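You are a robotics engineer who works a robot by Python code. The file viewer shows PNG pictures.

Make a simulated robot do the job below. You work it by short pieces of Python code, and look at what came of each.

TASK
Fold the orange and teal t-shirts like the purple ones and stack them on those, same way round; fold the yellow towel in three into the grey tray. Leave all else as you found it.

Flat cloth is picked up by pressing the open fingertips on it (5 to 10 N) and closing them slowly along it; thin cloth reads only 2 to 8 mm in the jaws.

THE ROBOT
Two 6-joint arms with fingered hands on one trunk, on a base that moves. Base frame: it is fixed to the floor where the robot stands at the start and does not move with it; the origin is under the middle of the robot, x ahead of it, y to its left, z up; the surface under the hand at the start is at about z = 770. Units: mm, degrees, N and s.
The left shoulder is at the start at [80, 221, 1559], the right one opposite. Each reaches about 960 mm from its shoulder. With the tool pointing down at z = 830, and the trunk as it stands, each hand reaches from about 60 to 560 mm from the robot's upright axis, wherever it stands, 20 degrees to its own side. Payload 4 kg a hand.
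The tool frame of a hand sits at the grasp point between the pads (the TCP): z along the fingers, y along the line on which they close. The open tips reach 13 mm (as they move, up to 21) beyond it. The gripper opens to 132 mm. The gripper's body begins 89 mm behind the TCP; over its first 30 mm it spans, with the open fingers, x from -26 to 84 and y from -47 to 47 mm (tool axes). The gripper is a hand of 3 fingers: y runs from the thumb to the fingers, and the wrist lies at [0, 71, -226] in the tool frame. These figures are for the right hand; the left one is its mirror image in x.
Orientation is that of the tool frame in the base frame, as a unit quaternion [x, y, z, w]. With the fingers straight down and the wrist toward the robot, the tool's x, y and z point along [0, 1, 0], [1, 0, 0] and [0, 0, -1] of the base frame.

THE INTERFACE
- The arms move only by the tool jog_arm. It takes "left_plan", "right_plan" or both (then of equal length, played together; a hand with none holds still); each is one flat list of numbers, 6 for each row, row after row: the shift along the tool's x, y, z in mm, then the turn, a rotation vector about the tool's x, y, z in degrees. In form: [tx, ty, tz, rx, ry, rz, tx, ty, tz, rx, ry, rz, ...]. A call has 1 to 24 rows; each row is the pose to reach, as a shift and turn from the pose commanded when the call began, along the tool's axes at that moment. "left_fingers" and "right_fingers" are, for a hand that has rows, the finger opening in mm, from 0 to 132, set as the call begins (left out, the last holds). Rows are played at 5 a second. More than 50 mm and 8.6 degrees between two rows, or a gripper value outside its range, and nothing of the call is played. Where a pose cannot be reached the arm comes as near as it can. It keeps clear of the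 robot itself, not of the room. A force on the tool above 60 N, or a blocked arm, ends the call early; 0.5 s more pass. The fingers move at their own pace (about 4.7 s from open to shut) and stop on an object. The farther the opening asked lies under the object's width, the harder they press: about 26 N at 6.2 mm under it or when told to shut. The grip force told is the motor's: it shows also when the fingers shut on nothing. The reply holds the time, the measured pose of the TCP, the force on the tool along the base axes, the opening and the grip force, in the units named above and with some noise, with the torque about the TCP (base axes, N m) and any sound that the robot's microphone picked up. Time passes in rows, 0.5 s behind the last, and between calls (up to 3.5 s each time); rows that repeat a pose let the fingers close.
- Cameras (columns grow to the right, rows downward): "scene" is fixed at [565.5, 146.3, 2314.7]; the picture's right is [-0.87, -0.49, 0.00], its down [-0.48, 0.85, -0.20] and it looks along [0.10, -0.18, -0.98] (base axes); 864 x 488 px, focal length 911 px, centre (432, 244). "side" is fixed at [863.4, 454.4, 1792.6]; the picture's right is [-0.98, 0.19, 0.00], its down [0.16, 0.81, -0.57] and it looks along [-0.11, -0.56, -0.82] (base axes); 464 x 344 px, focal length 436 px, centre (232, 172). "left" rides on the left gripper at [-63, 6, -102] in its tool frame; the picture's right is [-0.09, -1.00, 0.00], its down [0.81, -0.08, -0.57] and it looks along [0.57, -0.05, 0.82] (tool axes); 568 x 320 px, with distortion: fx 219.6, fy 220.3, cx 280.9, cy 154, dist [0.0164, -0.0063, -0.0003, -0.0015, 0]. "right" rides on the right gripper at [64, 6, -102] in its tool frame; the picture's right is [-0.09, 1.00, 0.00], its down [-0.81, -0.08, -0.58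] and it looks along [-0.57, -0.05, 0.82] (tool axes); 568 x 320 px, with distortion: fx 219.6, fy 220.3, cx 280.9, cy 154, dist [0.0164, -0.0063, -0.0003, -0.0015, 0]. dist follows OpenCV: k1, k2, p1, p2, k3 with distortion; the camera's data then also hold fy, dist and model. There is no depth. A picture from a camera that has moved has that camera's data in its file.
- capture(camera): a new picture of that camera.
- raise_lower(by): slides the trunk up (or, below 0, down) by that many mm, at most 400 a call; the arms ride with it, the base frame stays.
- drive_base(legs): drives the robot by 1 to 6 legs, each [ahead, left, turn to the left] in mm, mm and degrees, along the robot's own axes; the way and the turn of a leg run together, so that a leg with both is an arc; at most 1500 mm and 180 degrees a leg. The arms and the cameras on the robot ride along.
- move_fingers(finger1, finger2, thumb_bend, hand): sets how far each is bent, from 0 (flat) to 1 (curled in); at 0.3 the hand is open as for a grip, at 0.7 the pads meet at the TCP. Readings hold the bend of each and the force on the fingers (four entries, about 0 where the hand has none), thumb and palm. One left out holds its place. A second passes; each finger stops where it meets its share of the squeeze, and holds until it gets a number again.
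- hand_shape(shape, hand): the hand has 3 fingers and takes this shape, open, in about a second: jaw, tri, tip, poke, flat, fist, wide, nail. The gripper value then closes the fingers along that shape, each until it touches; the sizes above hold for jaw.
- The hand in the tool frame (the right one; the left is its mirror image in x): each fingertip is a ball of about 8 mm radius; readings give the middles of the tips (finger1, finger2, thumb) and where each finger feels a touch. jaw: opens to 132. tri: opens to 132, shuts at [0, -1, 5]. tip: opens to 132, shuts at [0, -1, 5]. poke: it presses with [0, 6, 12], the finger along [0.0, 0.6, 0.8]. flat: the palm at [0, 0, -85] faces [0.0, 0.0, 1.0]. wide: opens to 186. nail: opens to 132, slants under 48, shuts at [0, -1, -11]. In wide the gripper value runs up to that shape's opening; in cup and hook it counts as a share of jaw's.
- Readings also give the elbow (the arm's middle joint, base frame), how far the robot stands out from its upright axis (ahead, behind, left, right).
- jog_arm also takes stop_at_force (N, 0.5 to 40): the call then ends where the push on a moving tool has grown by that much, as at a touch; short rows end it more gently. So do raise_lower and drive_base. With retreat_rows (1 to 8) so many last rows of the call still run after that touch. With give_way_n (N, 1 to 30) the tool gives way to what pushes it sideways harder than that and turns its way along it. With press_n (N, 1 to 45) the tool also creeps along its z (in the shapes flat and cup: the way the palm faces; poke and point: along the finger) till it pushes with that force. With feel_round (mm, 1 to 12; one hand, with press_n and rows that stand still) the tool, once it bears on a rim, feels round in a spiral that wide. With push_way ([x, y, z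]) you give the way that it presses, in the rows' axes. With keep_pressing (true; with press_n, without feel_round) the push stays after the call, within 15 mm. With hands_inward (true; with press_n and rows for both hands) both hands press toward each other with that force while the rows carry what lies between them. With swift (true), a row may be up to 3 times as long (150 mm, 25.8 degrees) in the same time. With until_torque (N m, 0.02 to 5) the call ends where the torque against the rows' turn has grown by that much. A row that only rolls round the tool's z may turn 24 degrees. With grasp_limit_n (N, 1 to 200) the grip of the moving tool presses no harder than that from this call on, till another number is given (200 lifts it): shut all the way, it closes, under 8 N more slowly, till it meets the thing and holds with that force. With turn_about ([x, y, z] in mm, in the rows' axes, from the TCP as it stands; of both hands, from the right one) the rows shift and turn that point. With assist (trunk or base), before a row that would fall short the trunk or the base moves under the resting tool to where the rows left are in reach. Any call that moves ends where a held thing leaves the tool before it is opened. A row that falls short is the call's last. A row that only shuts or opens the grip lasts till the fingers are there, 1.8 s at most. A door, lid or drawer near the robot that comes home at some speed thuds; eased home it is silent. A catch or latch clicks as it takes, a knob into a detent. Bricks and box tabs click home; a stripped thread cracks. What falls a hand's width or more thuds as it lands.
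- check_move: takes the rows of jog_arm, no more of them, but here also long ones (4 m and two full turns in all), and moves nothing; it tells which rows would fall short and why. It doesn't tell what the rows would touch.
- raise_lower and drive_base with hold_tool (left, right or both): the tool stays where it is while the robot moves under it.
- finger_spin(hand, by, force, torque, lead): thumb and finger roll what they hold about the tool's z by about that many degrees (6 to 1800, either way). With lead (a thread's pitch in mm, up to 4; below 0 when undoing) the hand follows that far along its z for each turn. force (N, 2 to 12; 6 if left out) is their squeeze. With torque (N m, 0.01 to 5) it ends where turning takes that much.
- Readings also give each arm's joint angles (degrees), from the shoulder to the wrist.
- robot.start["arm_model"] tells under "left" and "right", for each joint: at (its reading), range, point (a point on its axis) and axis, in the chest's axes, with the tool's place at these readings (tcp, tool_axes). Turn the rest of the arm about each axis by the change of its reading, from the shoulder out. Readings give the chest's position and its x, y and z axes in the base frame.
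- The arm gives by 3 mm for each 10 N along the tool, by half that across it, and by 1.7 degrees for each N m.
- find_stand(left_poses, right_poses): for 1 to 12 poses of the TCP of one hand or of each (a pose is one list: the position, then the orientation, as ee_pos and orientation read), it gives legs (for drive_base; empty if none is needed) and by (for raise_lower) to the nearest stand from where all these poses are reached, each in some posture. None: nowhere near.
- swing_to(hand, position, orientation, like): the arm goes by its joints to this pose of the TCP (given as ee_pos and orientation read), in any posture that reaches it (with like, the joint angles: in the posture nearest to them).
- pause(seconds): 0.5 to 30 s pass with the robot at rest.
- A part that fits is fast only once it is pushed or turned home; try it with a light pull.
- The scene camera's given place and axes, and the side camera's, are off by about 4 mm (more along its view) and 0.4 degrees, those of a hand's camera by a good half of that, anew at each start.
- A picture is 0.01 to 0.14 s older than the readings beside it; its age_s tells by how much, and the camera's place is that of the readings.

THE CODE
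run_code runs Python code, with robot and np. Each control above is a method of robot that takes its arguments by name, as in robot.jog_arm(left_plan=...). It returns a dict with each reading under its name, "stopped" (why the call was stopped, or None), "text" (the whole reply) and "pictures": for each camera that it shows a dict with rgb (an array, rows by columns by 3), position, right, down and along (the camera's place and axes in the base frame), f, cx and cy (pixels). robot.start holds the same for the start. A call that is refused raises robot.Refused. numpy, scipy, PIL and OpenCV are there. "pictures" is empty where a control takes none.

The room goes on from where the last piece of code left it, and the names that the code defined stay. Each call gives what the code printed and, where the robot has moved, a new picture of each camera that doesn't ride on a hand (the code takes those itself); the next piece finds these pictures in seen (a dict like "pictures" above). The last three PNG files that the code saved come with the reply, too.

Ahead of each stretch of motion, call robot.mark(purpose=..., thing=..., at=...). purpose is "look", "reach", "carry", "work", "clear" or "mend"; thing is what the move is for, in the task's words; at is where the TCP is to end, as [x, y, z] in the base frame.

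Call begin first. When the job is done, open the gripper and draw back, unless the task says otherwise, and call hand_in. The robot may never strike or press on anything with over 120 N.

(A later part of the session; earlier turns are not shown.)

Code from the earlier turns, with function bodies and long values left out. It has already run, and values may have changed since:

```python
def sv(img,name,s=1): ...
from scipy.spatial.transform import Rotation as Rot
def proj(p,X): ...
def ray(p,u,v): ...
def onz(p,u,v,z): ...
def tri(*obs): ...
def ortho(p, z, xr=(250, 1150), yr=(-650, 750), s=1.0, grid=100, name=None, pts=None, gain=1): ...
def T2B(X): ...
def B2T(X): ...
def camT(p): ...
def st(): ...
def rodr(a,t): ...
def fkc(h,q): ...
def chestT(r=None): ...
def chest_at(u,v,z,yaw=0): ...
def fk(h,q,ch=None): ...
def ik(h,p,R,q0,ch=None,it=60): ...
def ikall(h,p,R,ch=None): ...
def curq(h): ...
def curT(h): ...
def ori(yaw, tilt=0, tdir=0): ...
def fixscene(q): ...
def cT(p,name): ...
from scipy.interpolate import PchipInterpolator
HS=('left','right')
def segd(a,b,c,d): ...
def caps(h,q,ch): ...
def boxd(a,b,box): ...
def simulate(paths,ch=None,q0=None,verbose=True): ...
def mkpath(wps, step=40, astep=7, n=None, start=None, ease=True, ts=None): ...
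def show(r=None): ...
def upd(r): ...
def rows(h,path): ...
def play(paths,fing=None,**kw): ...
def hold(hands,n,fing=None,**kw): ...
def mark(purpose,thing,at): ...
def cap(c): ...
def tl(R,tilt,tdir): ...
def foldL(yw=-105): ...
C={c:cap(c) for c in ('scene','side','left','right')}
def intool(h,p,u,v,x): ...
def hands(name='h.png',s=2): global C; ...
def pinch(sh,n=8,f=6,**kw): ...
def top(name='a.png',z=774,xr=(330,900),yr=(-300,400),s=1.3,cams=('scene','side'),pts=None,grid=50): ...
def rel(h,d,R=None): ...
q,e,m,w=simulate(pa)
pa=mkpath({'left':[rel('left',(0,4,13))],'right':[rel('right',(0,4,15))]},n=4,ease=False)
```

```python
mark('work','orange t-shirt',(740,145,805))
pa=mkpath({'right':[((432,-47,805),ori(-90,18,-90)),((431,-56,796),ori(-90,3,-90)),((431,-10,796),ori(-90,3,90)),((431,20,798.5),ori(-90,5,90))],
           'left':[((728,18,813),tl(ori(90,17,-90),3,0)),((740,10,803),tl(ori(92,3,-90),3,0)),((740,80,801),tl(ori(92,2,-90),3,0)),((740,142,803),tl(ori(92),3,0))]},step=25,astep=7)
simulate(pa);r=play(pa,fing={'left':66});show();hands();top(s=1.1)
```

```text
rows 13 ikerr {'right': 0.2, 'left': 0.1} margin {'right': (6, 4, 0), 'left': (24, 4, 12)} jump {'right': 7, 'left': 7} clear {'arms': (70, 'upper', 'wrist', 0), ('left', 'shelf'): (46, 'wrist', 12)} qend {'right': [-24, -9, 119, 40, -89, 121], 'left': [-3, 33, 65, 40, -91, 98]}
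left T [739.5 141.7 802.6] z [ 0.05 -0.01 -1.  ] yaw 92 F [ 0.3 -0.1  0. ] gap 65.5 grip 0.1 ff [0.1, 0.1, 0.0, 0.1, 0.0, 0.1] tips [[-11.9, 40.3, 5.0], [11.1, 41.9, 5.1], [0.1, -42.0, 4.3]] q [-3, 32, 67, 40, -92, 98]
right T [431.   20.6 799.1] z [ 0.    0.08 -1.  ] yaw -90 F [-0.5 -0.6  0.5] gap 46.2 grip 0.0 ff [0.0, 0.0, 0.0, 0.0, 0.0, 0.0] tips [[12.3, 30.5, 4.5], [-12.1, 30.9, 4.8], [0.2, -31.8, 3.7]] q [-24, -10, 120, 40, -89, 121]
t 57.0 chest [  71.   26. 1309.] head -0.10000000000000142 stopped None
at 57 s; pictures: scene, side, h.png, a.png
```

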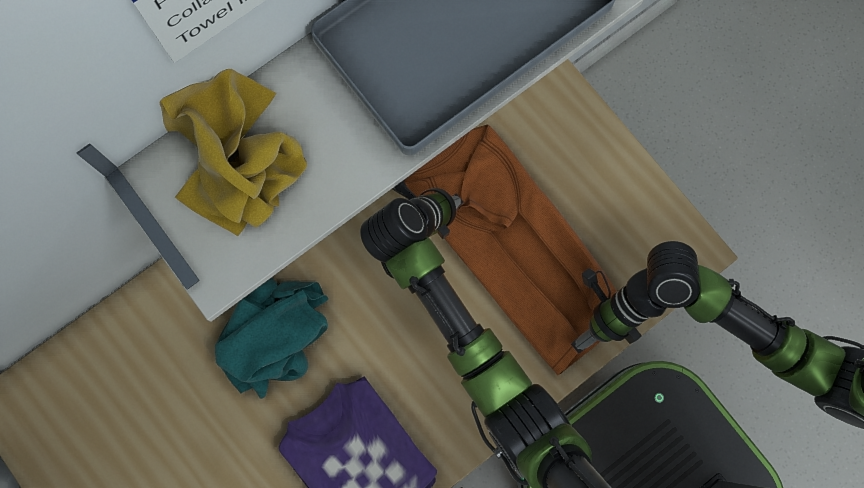

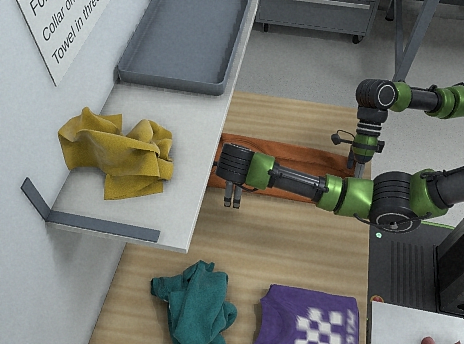

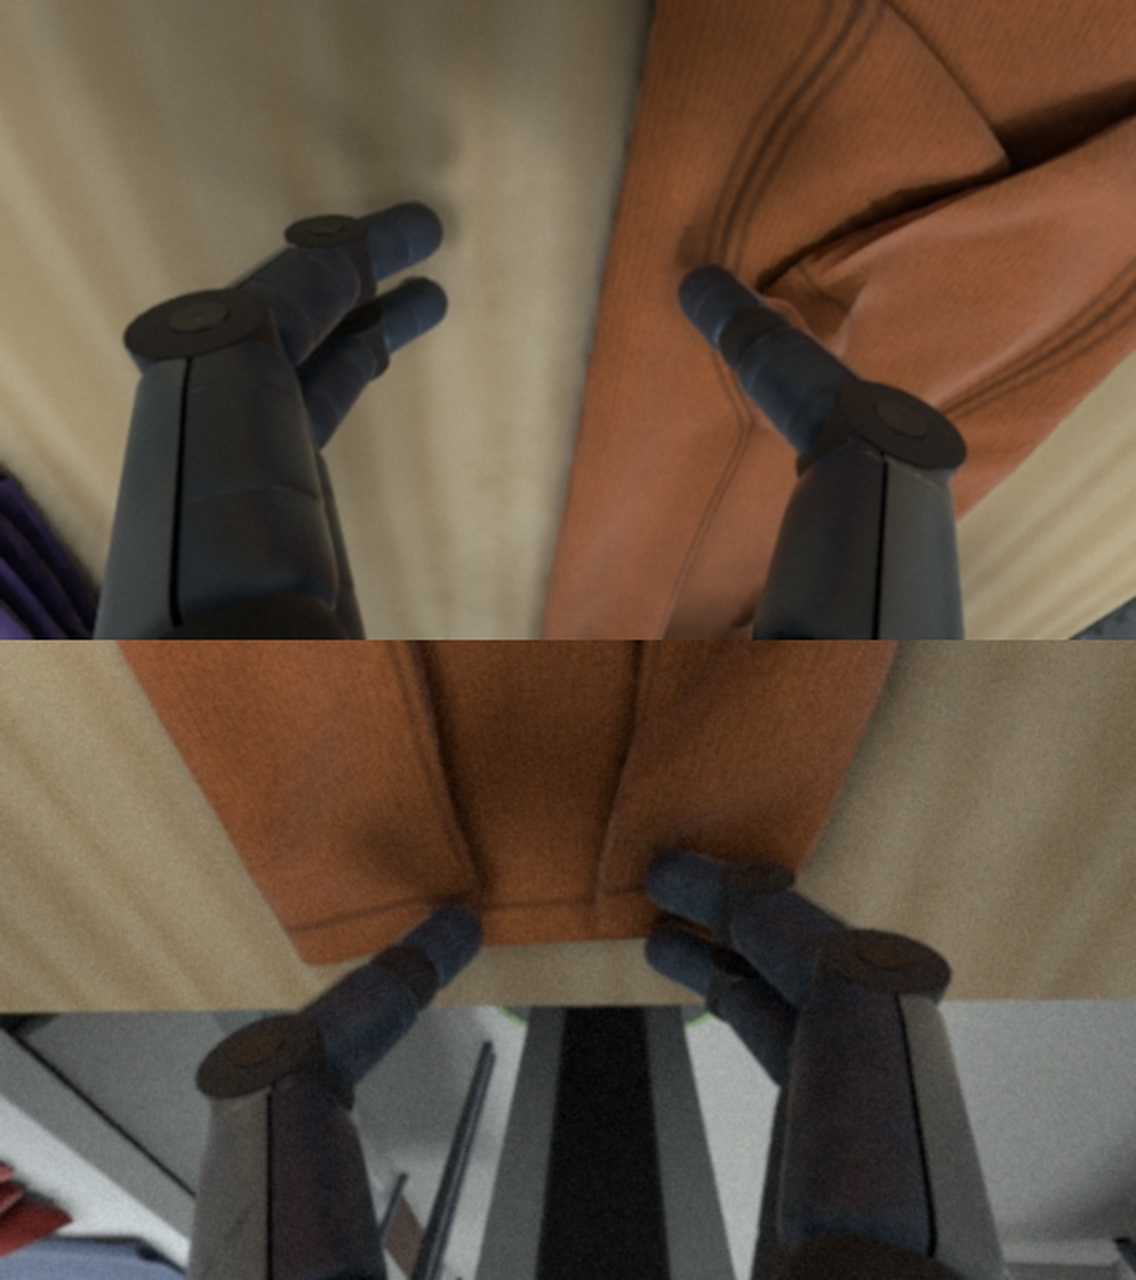

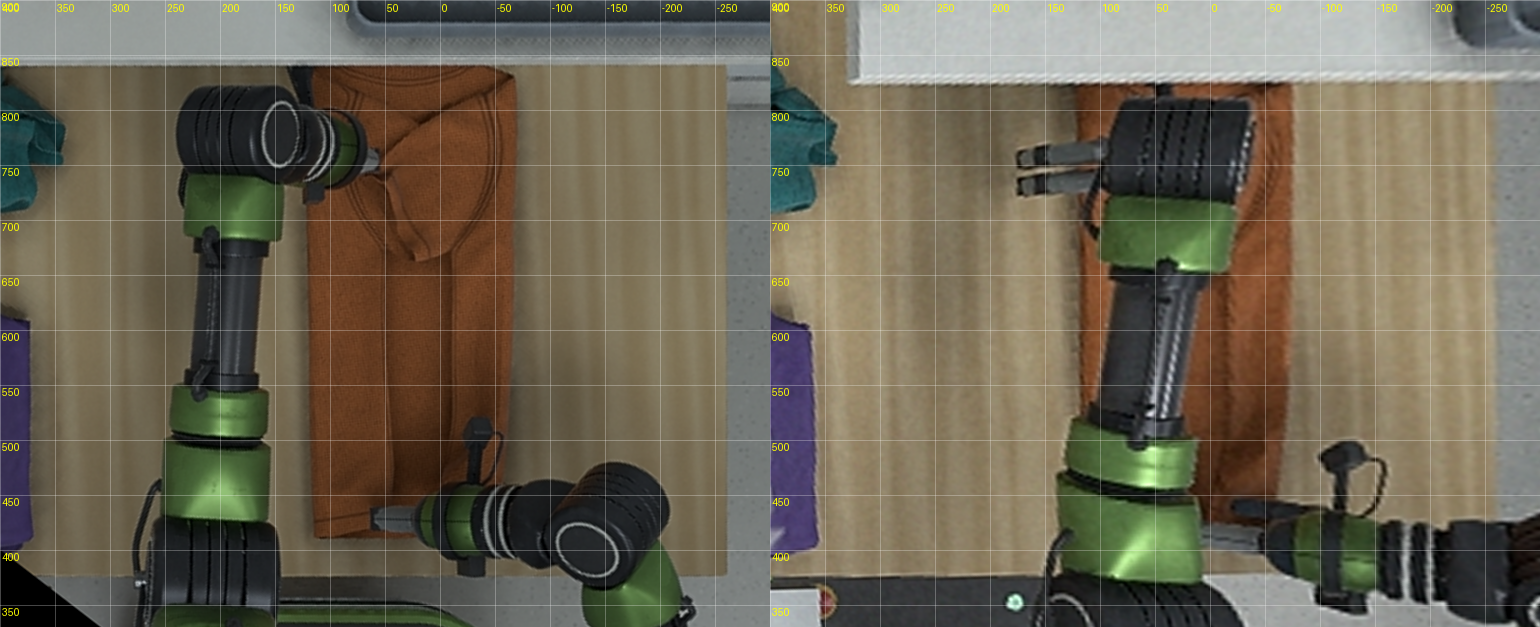

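```python
def foldH(y0=-174,y1=-186,ue=440,tilt=40):
    s={};w={}
    for h,sg,v in (('left',1,101),('right',-1,-47)):
        s[h]=(np.array([808,v,788.]),ori(sg*y0))
        w[h]=[((785,v,825),ori(sg*y0,5,0)),((700,v,872),ori(sg*(y0*.7+y1*.3),12,0)),((560,v,872),ori(sg*(y0*.3+y1*.7),25,0)),((470,v,830),ori(sg*y1,tilt-5,0)),((ue,v,803),ori(sg*y1,tilt,0))]
    return s,w
for y0,y1,tilt in ((-174,-186,40),(-178,-180,25),(-172,-180,15)):
  s,w=foldH(y0,y1,tilt=tilt)
  for cz in (1270,1309):
    ch=chest_at(70,26,cz);q0={h:ik(h,*s[h],[-14,45,45,-8,-45,-160],ch)[0] for h in HS}
    print(y0,cz,{h:q0[h].round().tolist() for h in HS});simulate(mkpath(w,start=s),ch,q0)
```

```text
-174 1270 {'left': [-15.0, 39.0, 58.0, -15.0, -60.0, -156.0], 'right': [-15.0, 40.0, 58.0, -15.0, -60.0, -156.0]}
 rows 13 ikerr {'left': 0.3, 'right': 0.3} margin {'left': (11, 5, 3), 'right': (11, 5, 3)} jump {'left': 14, 'right': 14} clear {('left', 'shelf'): (46, 'wrist', 1), ('right', 'shelf'): (46, 'wrist', 1), 'arms': (7, 'wrist', 'wrist', 1), ('left', 'counter'): (29, 'upper', 10)} qend {'left': [-55, -34, 129, -73, -54, -108], 'right': [-56, -33, 129, -73, -54, -108]}
-174 1309 {'left': [-15.0, 40.0, 51.0, -16.0, -54.0, -154.0], 'right': [-15.0, 40.0, 51.0, -16.0, -54.0, -154.0]}
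 rows 13 ikerr {'left': 0.2, 'right': 0.3} margin {'left': (13, 5, 3), 'right': (13, 5, 3)} jump {'left': 14, 'right': 14} clear {('left', 'shelf'): (45, 'wrist', 1), ('right', 'shelf'): (45, 'wrist', 1), 'arms': (7, 'wrist', 'wrist', 1), ('left', 'counter'): (60, 'fore', 12)} qend {'left': [-55, -33, 122, -78, -52, -101], 'right': [-56, -33, 122, -78, -52, -101]}
-178 1270 {'left': [-14.0, 39.0, 58.0, -12.0, -60.0, -161.0], 'right': [-14.0, 39.0, 58.0, -12.0, -59.0, -161.0]}
 rows 13 ikerr {'left': 0.1, 'right': 0.1} margin {'left': (9, 5, 3), 'right': (10, 5, 1)} jump {'left': 12, 'right': 12} clear {('left', 'shelf'): (46, 'wrist', 1), ('right', 'shelf'): (47, 'wrist', 1), 'arms': (16, 'wrist', 'wrist', 0), ('left', 'counter'): (25, 'upper', 11)} qend {'left': [-47, -28, 133, -49, -62, -127], 'right': [-48, -27, 133, -49, -62, -126]}
-178 1309 {'left': [-14.0, 39.0, 51.0, -13.0, -53.0, -160.0], 'right': [-14.0, 40.0, 51.0, -13.0, -53.0, -159.0]}
 rows 13 ikerr {'left': 0.1, 'right': 0.1} margin {'left': (11, 5, 2), 'right': (11, 5, 2)} jump {'left': 12, 'right': 12} clear {('left', 'shelf'): (46, 'wrist', 1), ('right', 'shelf'): (46, 'wrist', 1), 'arms': (16, 'wrist', 'wrist', 0)} qend {'left': [-47, -28, 127, -52, -57, -120], 'right': [-48, -28, 127, -52, -58, -120]}
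-172 1270 {'left': [-15.0, 40.0, 58.0, -16.0, -61.0, -154.0], 'right': [-15.0, 40.0, 57.0, -17.0, -61.0, -154.0]}
 rows 13 ikerr {'left': 0.0, 'right': 0.0} margin {'left': (12, 2, 10), 'right': (12, 2, 11)} jump {'left': 12, 'right': 12} clear {('left', 'shelf'): (45, 'wrist', 1), ('right', 'shelf'): (45, 'wrist', 1), 'arms': (2, 'wrist', 'wrist', 1), ('left', 'counter'): (25, 'upper', 12)} qend {'left': [-41, -23, 134, -35, -69, -139], 'right': [-41, -22, 134, -35, -69, -139]}
-172 1309 {'left': [-15.0, 40.0, 50.0, -18.0, -54.0, -152.0], 'right': [-15.0, 40.0, 50.0, -18.0, -54.0, -151.0]}
 rows 13 ikerr {'left': 0.1, 'right': 0.1} margin {'left': (16, 5, 3), 'right': (17, 5, 3)} jump {'left': 13, 'right': 13} clear {('left', 'shelf'): (45, 'wrist', 1), ('right', 'shelf'): (45, 'wrist', 1), 'arms': (2, 'wrist', 'wrist', 0)} qend {'left': [-41, -24, 129, -37, -63, -135], 'right': [-41, -24, 129, -37, -64, -134]}
at 57 s; pictures: none, as the robot has not moved
```

```python
def jpath(jw,ts=None,n=18,q0=None,ch=None):
    out={}
    for h,w in jw.items():
        Q=np.array([q0[h] if q0 else curq(h)]+list(w),float);t=np.r_[0,np.cumsum(ts if ts is not None else np.ones(len(w)))]
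        w_=np.ones(n);w_[0]=w_[-1]=.45;w_[1]=w_[-2]=.8;s=np.minimum(np.cumsum(w_)/w_.sum()*t[-1],t[-1])
        out[h]=[fk(h,q,ch)[:2] for q in PchipInterpolator(t,Q)(s)]
    return out
def stepsz(pa):
    o={}
    for h,p in pa.items():
        pr=[curT(h)]+p
        o[h]=(round(max(np.linalg.norm(a[0]-b[0]) for a,b in zip(pr[:-1],pr[1:]))),round(max(np.degrees(Rot.from_matrix(a[1]@b[1].T).magnitude()) for a,b in zip(pr[:-1],pr[1:])),1),'minz',round(min(x[0][2] for x in p)))
    return o
def chk(pa):
    t=robot.check_move(**{h+'_plan':rows(h,pa[h][:24]) for h in pa})['text'];t='\n'.join(l for l in t.split('\n') if 'fingertips' not in l);print(t[:700]);return t.startswith('every row')
pre={'left':(np.array([775,108,835.]),tl(ori(-178,4,0),3,-90)),'right':(np.array([775,-54,835.]),tl(ori(178,4,0),3,90))}
qp={h:ik(h,*pre[h],[-14,39,51,-13,-53,-160])[0] for h in HS};print(qp)
jw={'left':[[-3,29,76,30,-90,60],[-8,27,82,5,-75,-40],qp['left']],'right':[[-14,4,111,32,-92,70],[-8,24,86,5,-75,-40],qp['right']]}
pa=jpath(jw,ts=[1,1.6,2],n=20);print(stepsz(pa));simulate(pa);chk(pa)
for h in HS:print([p.round().tolist() for p,R in pa[h][::2]])
```

```text
{'left': array([ -13.18557096,   29.4876571 ,   75.66654664,   -9.52052335,
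        -62.21643539, -162.19407817]), 'right': array([ -13.90137289,   29.89398049,   74.99326718,   -9.70563072,
        -61.98904764, -161.87337332])}
{'left': (30, np.float64(19.1), 'minz', 808), 'right': (55, np.float64(18.6), 'minz', 804)}
 rows 20 ikerr {'left': 0.3, 'right': 0.2} margin {'left': (10, 5, 19), 'right': (10, 5, 19)} jump {'left': 17, 'right': 18} clear {('left', 'shelf'): (35, 'wrist', 4), 'arms': (30, 'fing', 'fing', 13), ('right', 'shelf'): (39, 'wrist', 16)} qend {'left': [-13, 29, 76, -10, -62, -162], 'right': [-14, 30, 75, -10, -62, -162]}
left hand would fall short: row 13, 14, 15, 16, 17, 18, 19, 20 (row 13: joint 6 at its end (1 is at the shoulder); short by 7.0 mm and 101.0 degrees; another posture of the arm reaches the last pose; with assist the robot looks for a place from which the rows are in reach)
right hand would fall short: row 13, 14, 15, 16, 17, 18, 19, 20 (row 13: joint 6 at its end (1 is at the shoulder); short by 5.0 mm and 98.0 degrees; another posture of the arm reaches the last pose; with assist the robot looks for a place from which the rows are in reach)
[[742.0, 145.0, 808.0], [771.0, 159.0, 823.0], [805.0, 169.0, 847.0], [842.0, 158.0, 883.0], [859.0, 119.0, 921.0], [848.0, 73.0, 933.0], [823.0, 46.0, 916.0], [796.0, 44.0, 886.0], [778.0, 67.0, 856.0], [774.0, 99.0, 838.0]]
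[[450.0, 15.0, 804.0], [543.0, -12.0, 822.0], [639.0, -33.0, 853.0], [734.0, -44.0, 893.0], [805.0, -44.0, 928.0], [830.0, -28.0, 932.0], [819.0, -14.0, 908.0], [800.0, -17.0, 874.0], [783.0, -35.0, 846.0], [775.0, -51.0, 835.0]]
at 57 s; pictures: scene, side
```

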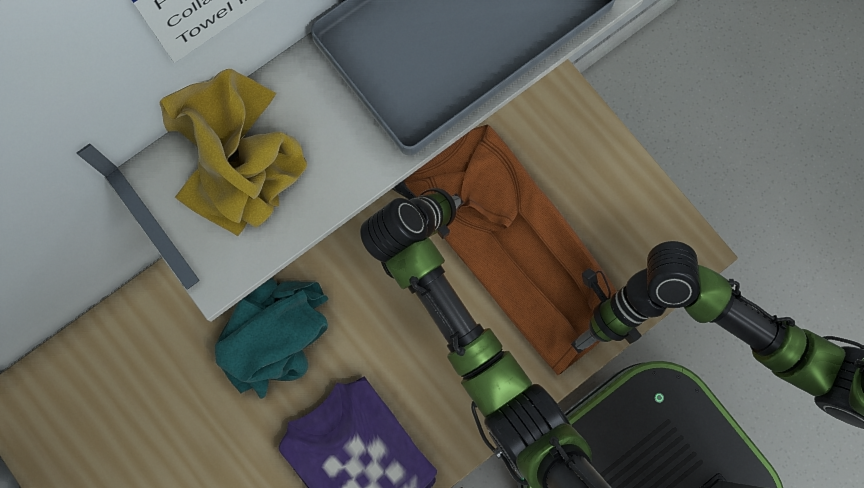

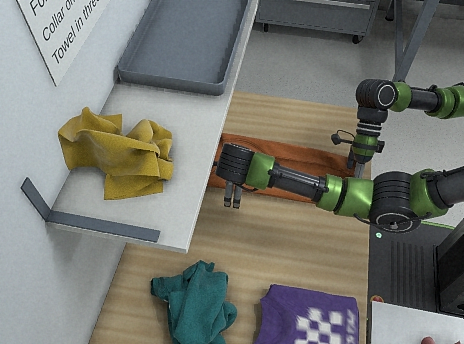

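```python
print(st()['text'][-900:])
for j7 in (-30,-50,-70,-100,-130,150,165):
    pa=jpath({'left':[[3,25,85,5,-75,60],[3,25,85,5,-75,j7]]},n=20,ts=[1,3])
    print(j7,end=' ');chk(pa)
```

```text
.8]
left_elbow: [441.0, 66.0, 1012.0]
right_ee_pos: [404.8, -149.4, 799.1]
right_orientation: [0.979, -0.198, 0.009, -0.041]
right_ft_force: [-0.7, -0.4, 0.5]
right_moment: [0.03, -0.1, -0.01]
right_finger_gap: 46.2
right_gripper_force: 0.0
right_shape: jaw
right_bend: [0.56, 0.56, 0.56]
right_finger forces: [0.0, 0.0, 0.0, 0.0, 0.0, 0.0]
right_fingertips: [[12.3, 30.5, 4.5], [-12.1, 30.9, 4.8], [0.2, -31.8, 3.7]]
right_joint angles: [-24.5, -9.5, 0.0, 120.3, 40.0, -88.9, 121.2]
right_elbow: [34.0, -238.0, 933.0]
left joints allow a turn about the tool's z of: [50.0, -70.0]
right joints allow a turn about the tool's z of: [40.0, -40.0]
trunk travel left (down, up): [-561.0, 279.0]
robot x, y, heading: [71.4, -2.5, -23.1]
stands out: [760.0, 290.0, 300.0, 320.0]
chest position: [75.2, -3.8, 1309.0]
chest axes: [[0.9189, -0.3945, -0.0023], [0.3945, 0.9189, -0.0002], [0.0022, -0.0007, 1.0]]
-30 every row is in reach
-50 every row is in reach
-70 every row is in reach
-100 left hand would fall short: row 18, 19, 20 (row 18: joint 6 at its end (1 is at the shoulder); short by 6.0 mm and 92.0 degrees; another posture of the arm reaches the last pose; with assist the robot looks for a place from which the rows are in reach)
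-130 left hand would fall short: row 17, 18, 19, 20 (row 17: joint 6 at its end (1 is at the shoulder); short by 7.0 mm and 86.0 degrees; another posture of the arm reaches the last pose; with assist the robot looks for a place from which the rows are in reach)
150 every row is in reach
165 every row is in reach
at 57 s; pictures: scene, side
```

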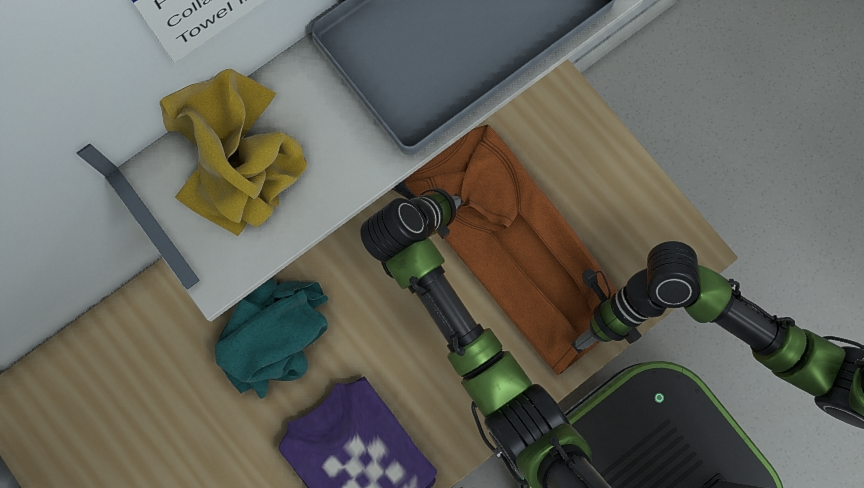

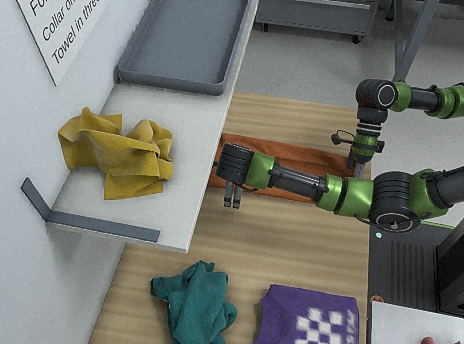

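```python
def rows(h,path):
    p0,R0=curT(h);o=[];prev=np.zeros(3)
    for p,R in path:
        rv=Rot.from_matrix(R0.T@R).as_rotvec(degrees=True);a=np.linalg.norm(rv)
        if a>60:
            alt=rv/a*(a-360)
            if np.linalg.norm(alt-prev)<np.linalg.norm(rv-prev):rv=alt
        prev=rv;o+=list(R0.T@(p-p0))+list(rv)
    return [round(float(x),2) for x in o]
jw={'left':[[-1,23,82,30,-86,60],[-3,20,90,5,-72,-40],qp['left']],'right':[[-9,2,112,32,-90,70],[-3,18,92,5,-72,-40],qp['right']]}
pa=jpath(jw,ts=[1,1.6,2],n=22);print(stepsz(pa));simulate(pa);chk(pa)
for h in HS:print([p.round().tolist() for p,R in pa[h][::2]])
print(np.array(rows('left',pa['left'])).reshape(-1,6)[:,3:].round())
```

```text
{'left': (26, np.float64(17.1), 'minz', 804), 'right': (56, np.float64(17.2), 'minz', 803)}
 rows 22 ikerr {'left': 0.0, 'right': 0.1} margin {'left': (10, 5, 21), 'right': (10, 5, 21)} jump {'left': 15, 'right': 16} clear {('left', 'shelf'): (41, 'wrist', 21), ('right', 'shelf'): (41, 'wrist', 20), 'arms': (53, 'wrist', 'wrist', 21)} qend {'left': [-13, 29, 76, -10, -62, -162], 'right': [-14, 30, 75, -10, -62, -162]}
every row is in reach
[[739.0, 149.0, 804.0], [755.0, 174.0, 807.0], [781.0, 192.0, 827.0], [814.0, 197.0, 863.0], [835.0, 183.0, 905.0], [836.0, 154.0, 929.0], [821.0, 124.0, 924.0], [801.0, 102.0, 901.0], [783.0, 93.0, 873.0], [773.0, 97.0, 848.0], [773.0, 106.0, 836.0]]
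[[450.0, 12.0, 803.0], [540.0, -31.0, 817.0], [626.0, -74.0, 840.0], [701.0, -95.0, 872.0], [767.0, -107.0, 907.0], [805.0, -100.0, 926.0], [814.0, -82.0, 918.0], [808.0, -66.0, 894.0], [795.0, -59.0, 867.0], [783.0, -58.0, 846.0], [776.0, -56.0, 836.0]]
[[ -1.  -3.   2.]
 [ -2.  -9.   5.]
 [ -5. -16.  10.]
 [ -8. -24.  16.]
 [-12. -31.  23.]
 [-16. -39.  31.]
 [-22. -47.  41.]
 [-29. -55.  53.]
 [-36. -62.  67.]
 [-43. -67.  82.]
 [-49. -71.  98.]
 [-54. -72. 114.]
 [-58. -73. 130.]
 [-60. -72. 146.]
 [-61. -69. 163.]
 [-60. -65. 180.]
 [-57. -59. 198.]
 [-52. -51. 216.]
 [-43. -40. 234.]
 [-31. -26. 251.]
 [-18. -13. 263.]
 [ -9.  -4. 269.]]
at 57 s; pictures: scene, side
```

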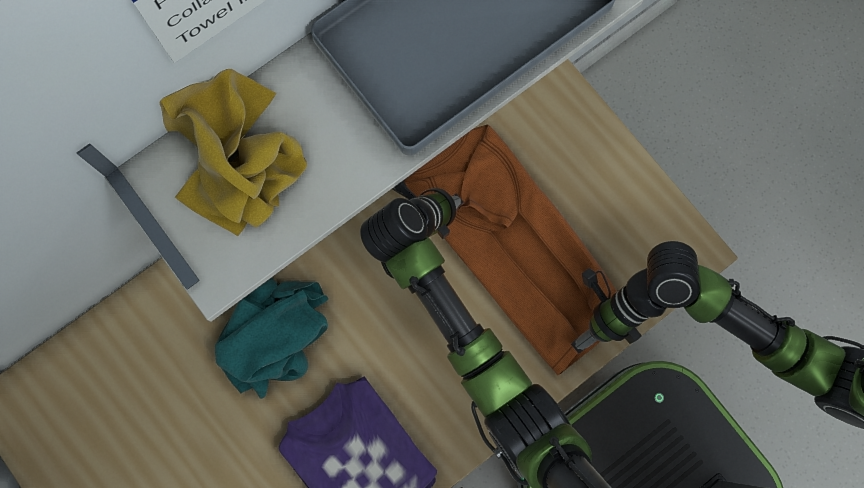

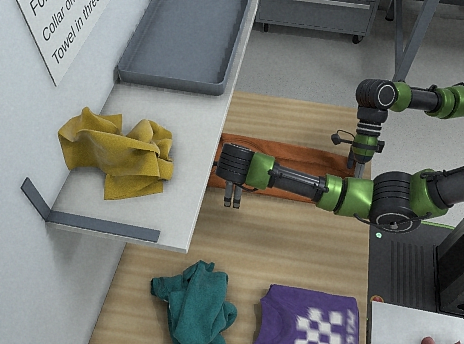

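```python
jw={'left':[[-1,23,84,30,-86,60],[-3,20,90,5,-72,-40],qp['left']],'right':[[-9,2,112,32,-90,70],[-3,18,92,5,-72,-40],qp['right']]}
pa=jpath(jw,ts=[1,1.6,2.1],n=24)
bump=[12,24,30,30,28,24,18,12,6,0]
for h in HS:
    for i,b in enumerate(bump):pa[h][i]=(pa[h][i][0]+[-b*0.5 if h=='left' else 0,0,b],pa[h][i][1])
print(stepsz(pa));simulate(pa)
if chk(pa):
    mark('reach','orange t-shirt',(808,101,788))
    r=play(pa,fing={'left':32,'right':32},swift=True);show();hands();top(s=1.1)
```

```text
{'left': (20, np.float64(15.9), 'minz', 818), 'right': (54, np.float64(16.0), 'minz', 815)}
 rows 24 ikerr {'left': 0.0, 'right': 0.1} margin {'left': (10, 5, 23), 'right': (10, 5, 23)} jump {'left': 14, 'right': 16} clear {('left', 'shelf'): (36, 'wrist', 1), ('right', 'shelf'): (41, 'wrist', 22), 'arms': (53, 'wrist', 'wrist', 23)} qend {'left': [-13, 29, 76, -10, -62, -162], 'right': [-14, 30, 75, -10, -62, -162]}
every row is in reach
left T [775.2 108.2 835.5] z [ 0.07 -0.05 -1.  ] yaw -177 F [-0.2 -0.2  0. ] gap 32.0 grip 0.0 ff [0.1, 0.1, 0.1, 0.0, 0.0, 0.1] tips [[-11.6, 24.4, 5.4], [11.8, 24.7, 5.2], [-0.3, -24.5, 4.4]] q [-13, 29, 78, -10, -63, -162]
right T [774.9 -54.1 835.4] z [ 0.07  0.06 -1.  ] yaw 178 F [ 0.2 -0.3 -0.1] gap 30.4 grip 0.0 ff [0.1, 0.0, 0.1, 0.0, 0.0, 0.0] tips [[11.9, 23.3, 6.1], [-11.8, 24.0, 5.0], [-0.2, -24.4, 3.7]] q [-14, 29, 77, -9, -63, -162]
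t 63.1 chest [  72.   26. 1309.] head -0.10000000000000142 stopped None
at 63 s; pictures: scene, side, h.png, a.png
```

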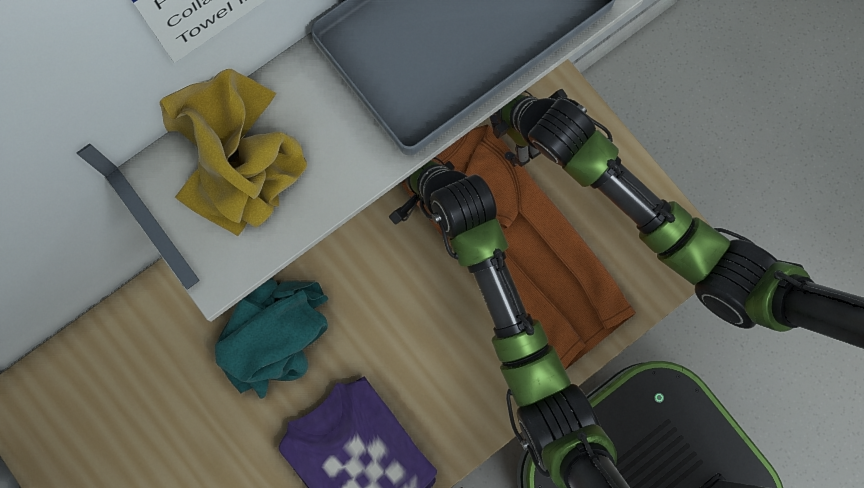

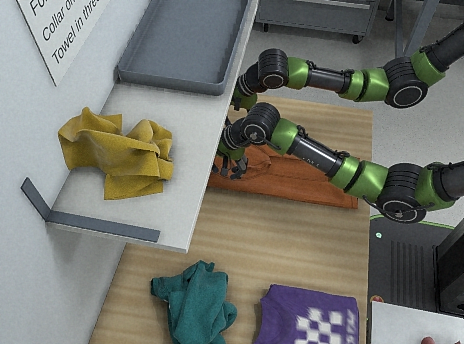

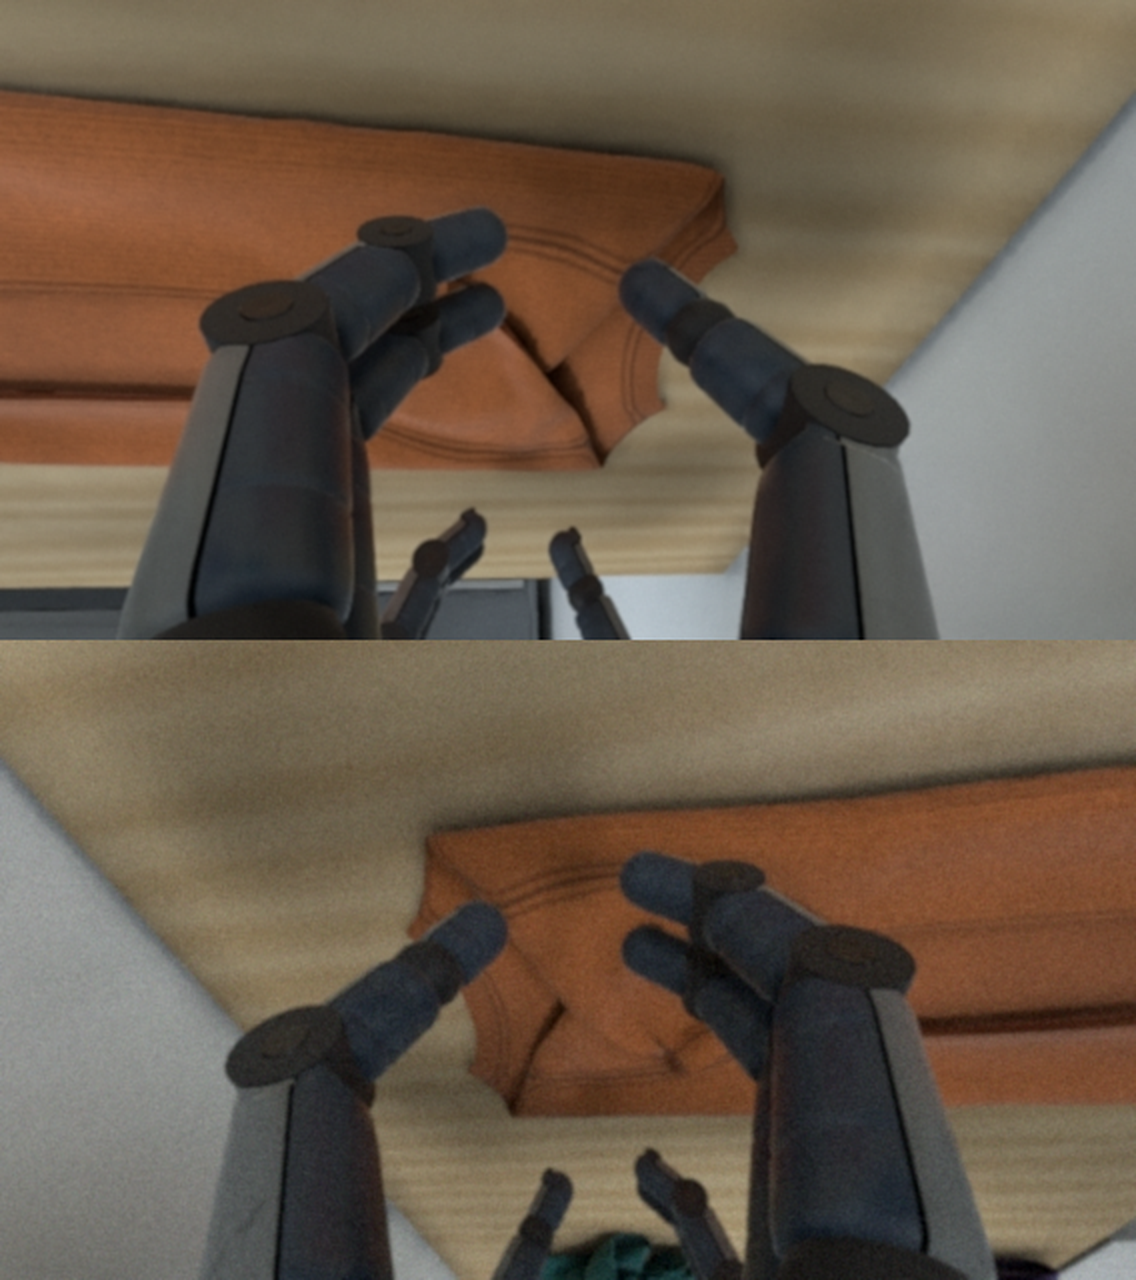

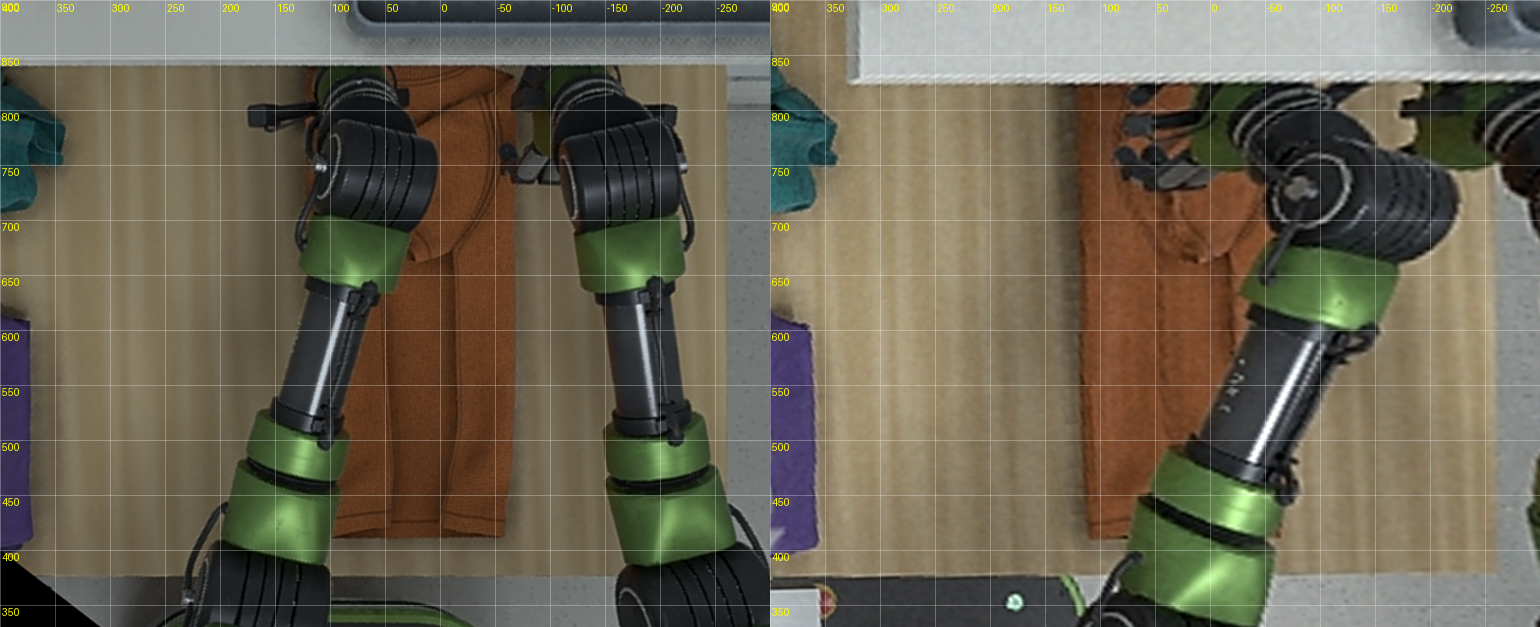

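```python
L=C['left'];R_=C['right']
def tri2(a,b): return tri((C['left'],a[0]/2,a[1]/2),(C['right'],b[0]/2,(b[1]-640)/2))
print('Lcorner',tri2((722,172),(512,1114)),'Rcorner',tri2((603,465),(428,836)),'Lpeak',tri2((737,247),(470,1070)),'Rpeak',tri2((664,405),(411,934)))
top(z=777,xr=(680,900),yr=(-120,170),s=2.6,cams=('left','right'),grid=20)
```

```text
Lcorner (array([834.3, 126.1, 784.7]), [0.1, 0.1]) Rcorner (array([827.8, -60.8, 783.7]), [0.3, 0.3]) Lpeak (array([856. ,  92.6, 775.7]), [1.3, 1.3]) Rpeak (array([854.9, -11.8, 775.9]), [0.2, 0.2])
at 63 s; pictures: a.png
```

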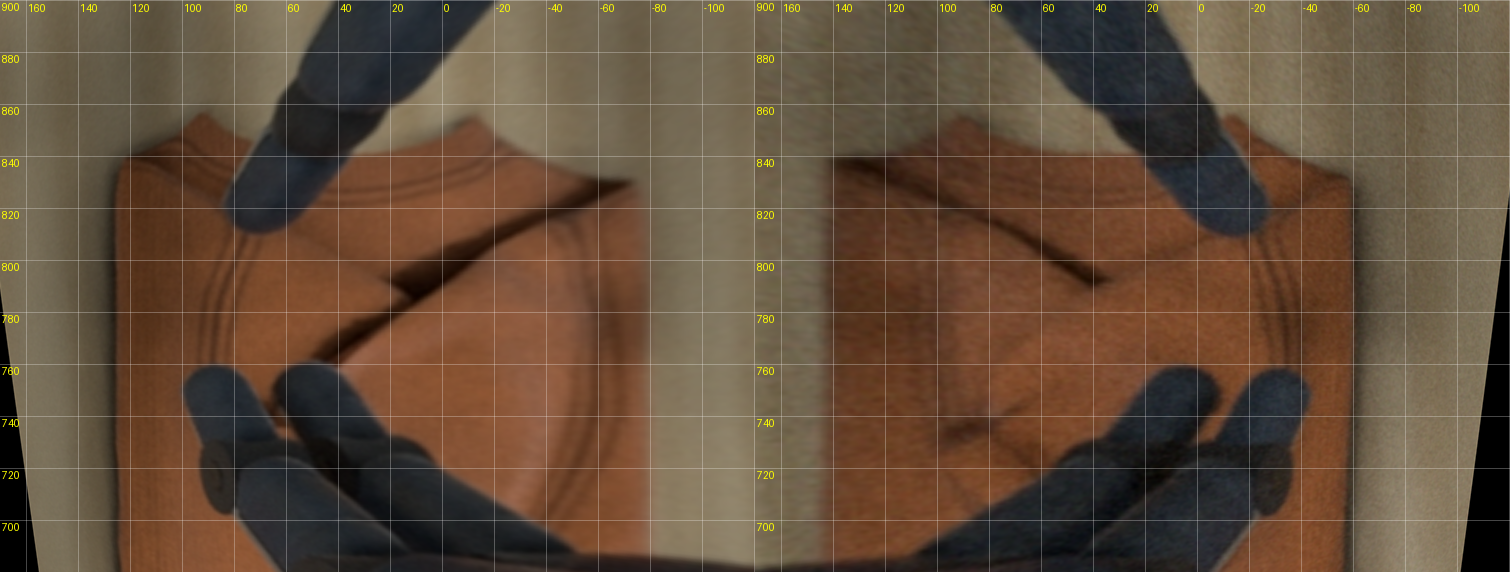

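```python
pa=mkpath({'left':[((797,104,818),tl(ori(-178,1,0),2,-90)),((805,103,797),tl(ori(-178,1,180),2,-90))],'right':[((794,-41,818),tl(ori(178,1,0),2,90)),((801,-38,797),tl(ori(178,1,180),2,90))]},step=20)
simulate(pa)
if chk(pa):
    r=play(pa);r=hold(HS,5,press_n=7);show()
    r=pinch({'left':17,'right':17},f=7);show();hands()
```

```text
rows 5 ikerr {'left': 0.2, 'right': 0.2} margin {'left': (10, 5, 0), 'right': (10, 5, 0)} jump {'left': 6, 'right': 6} clear {('left', 'shelf'): (36, 'wrist', 1), ('right', 'shelf'): (36, 'wrist', 1), 'arms': (25, 'wrist', 'wrist', 3)} qend {'left': [-13, 38, 55, -10, -56, -161], 'right': [-15, 39, 55, -11, -56, -160]}
every row is in reach
left T [804.8 102.4 786.9] z [-0.01 -0.03 -1.  ] yaw -178 F [-0.9 -0.   4.7] gap 32.1 grip 0.0 ff [0.0, 0.1, 0.0, 0.0, 0.1, 0.1] tips [[-11.6, 24.4, 5.4], [11.8, 24.7, 5.2], [-0.3, -24.5, 4.4]] q [-13, 38, 55, -10, -55, -161]
right T [800.9 -38.7 787.4] z [-0.01  0.03 -1.  ] yaw 178 F [-1.  -1.1  6.6] gap 30.8 grip 0.1 ff [0.0, 0.1, 0.0, 0.0, 0.0, 0.0] tips [[12.2, 23.9, 5.1], [-11.8, 24.0, 5.0], [-0.2, -24.4, 3.7]] q [-15, 38, 55, -12, -55, -159]
t 66.5 chest [  70.   26. 1309.] head -0.10000000000000142 stopped None
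left T [788.6 101.7 786.5] z [-0.01 -0.04 -1.  ] yaw -178 F [-1.  -0.5  8.7] gap 0.0 grip 26.2 ff [0.0, 0.0, 0.1, 0.0, 0.1, 0.0] tips [[-12.2, 5.8, 5.1], [12.1, 5.1, 4.6], [-0.4, -9.9, 4.6]] q [-14, 34, 61, -10, -57, -161]
right T [783.7 -37.4 787.9] z [-0.01  0.03 -1.  ] yaw 178 F [0.6 0.2 7. ] gap 0.0 grip 25.9 ff [0.1, 0.0, 0.0, 0.0, 0.0, 0.1] tips [[11.9, 3.5, 4.9], [-12.1, 1.7, 5.9], [0.7, -11.7, 5.7]] q [-15, 34, 61, -12, -57, -159]
t 68.7 chest [  69.   26. 1309.] head -0.10000000000000142 stopped None
at 69 s; pictures: scene, side, h.png
```

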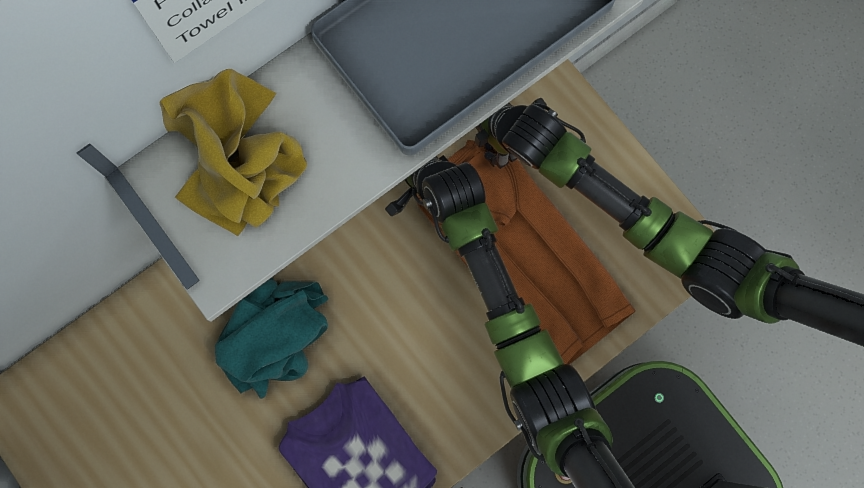

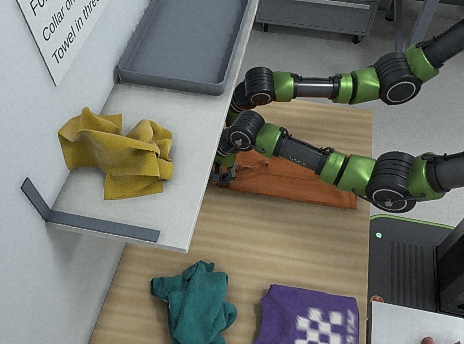

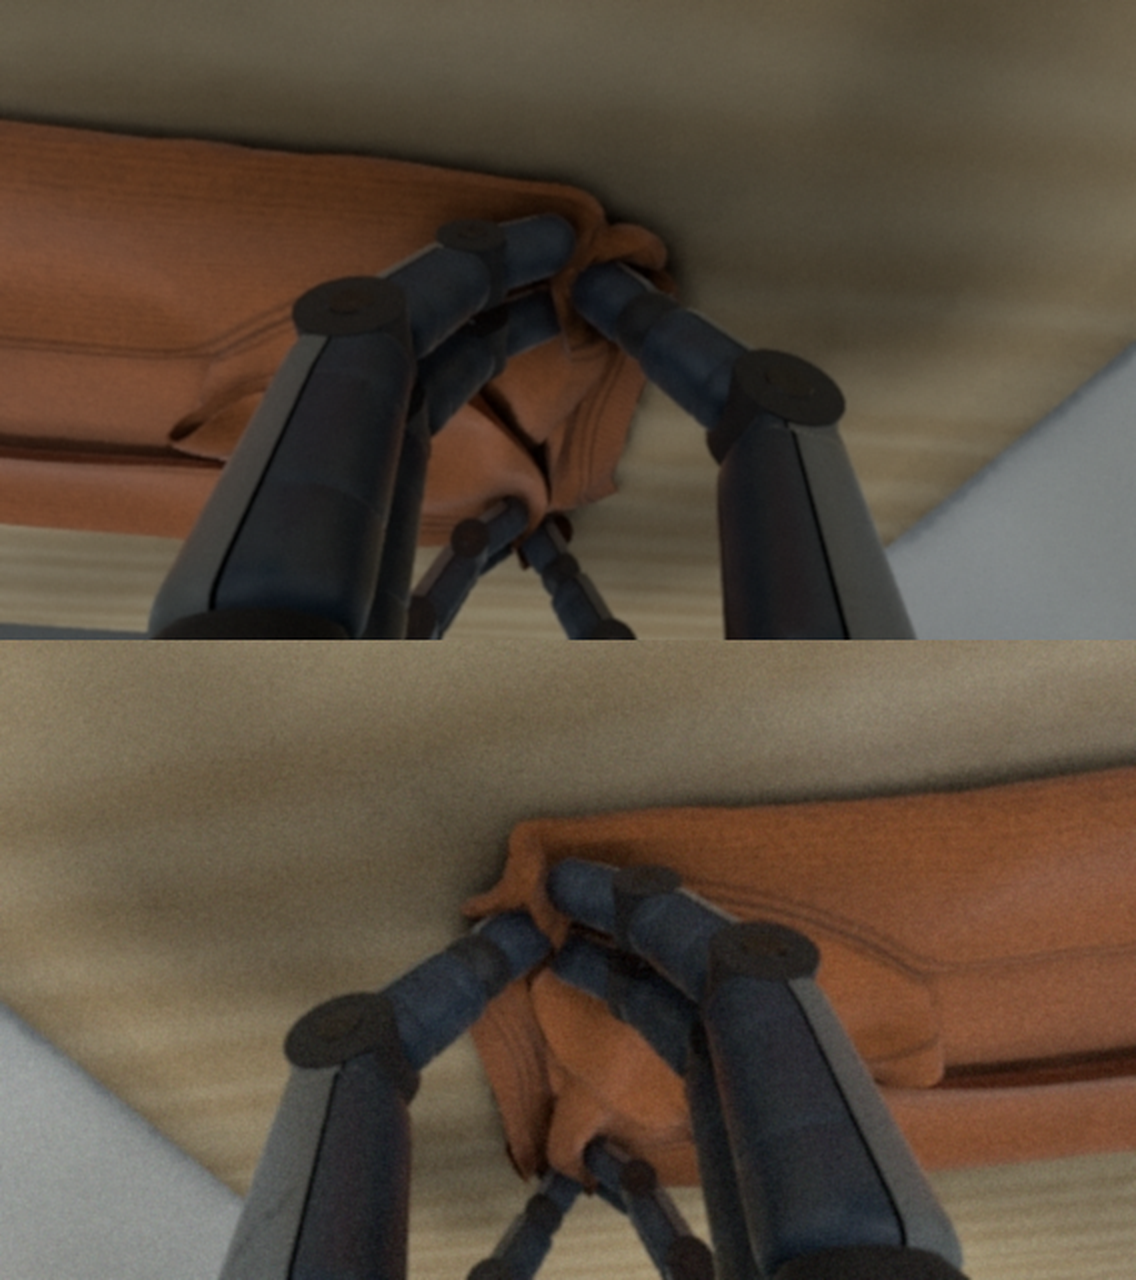

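```python
mark('work','orange t-shirt',(460,32,803))
w={}
for h,sg,v in (('left',1,102.5),('right',-1,-38)):
    w[h]=[((760,v,825),tl(ori(-sg*178,4,0),2,-sg*90)),((690,v,868),tl(ori(-sg*178,10,0),2,-sg*90)),((600,v,878),tl(ori(-sg*180,18,0),2,-sg*90))]
pa=mkpath(w,step=30);simulate(pa)
if chk(pa):
    r=play(pa);show();hands();top(s=1.1)
```

```text
rows 9 ikerr {'left': 0.0, 'right': 0.3} margin {'left': (11, 5, 0), 'right': (12, 5, 1)} jump {'left': 10, 'right': 9} clear {'arms': (23, 'wrist', 'wrist', 0), ('left', 'shelf'): (56, 'wrist', 1), ('right', 'shelf'): (56, 'wrist', 1)} qend {'left': [-23, -1, 121, -21, -65, -157], 'right': [-25, 0, 120, -22, -66, -155]}
every row is in reach
left T [600.1 102.7 875.2] z [ 0.3  -0.03 -0.95] yaw -179 F [ 0.2 -0.8  0. ] gap 0.0 grip 26.4 ff [0.0, 0.0, 0.1, 0.0, 0.0, 0.1] tips [[-12.2, 5.4, 4.3], [12.1, 5.1, 4.6], [0.1, -9.4, 4.1]] q [-23, -2, 121, -20, -66, -157]
right T [600.8 -39.2 875.5] z [ 0.3   0.04 -0.95] yaw 180 F [ 0.6  0.9 -1.1] gap 0.0 grip 26.1 ff [0.1, 0.0, 0.1, 0.1, 0.0, 0.0] tips [[12.1, 3.9, 3.7], [-12.5, 0.3, 4.3], [0.6, -9.9, 4.0]] q [-25, -1, 120, -22, -66, -155]
t 71.3 chest [  70.   26. 1309.] head -0.10000000000000142 stopped None
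at 72 s; pictures: scene, side, h.png, a.png
```

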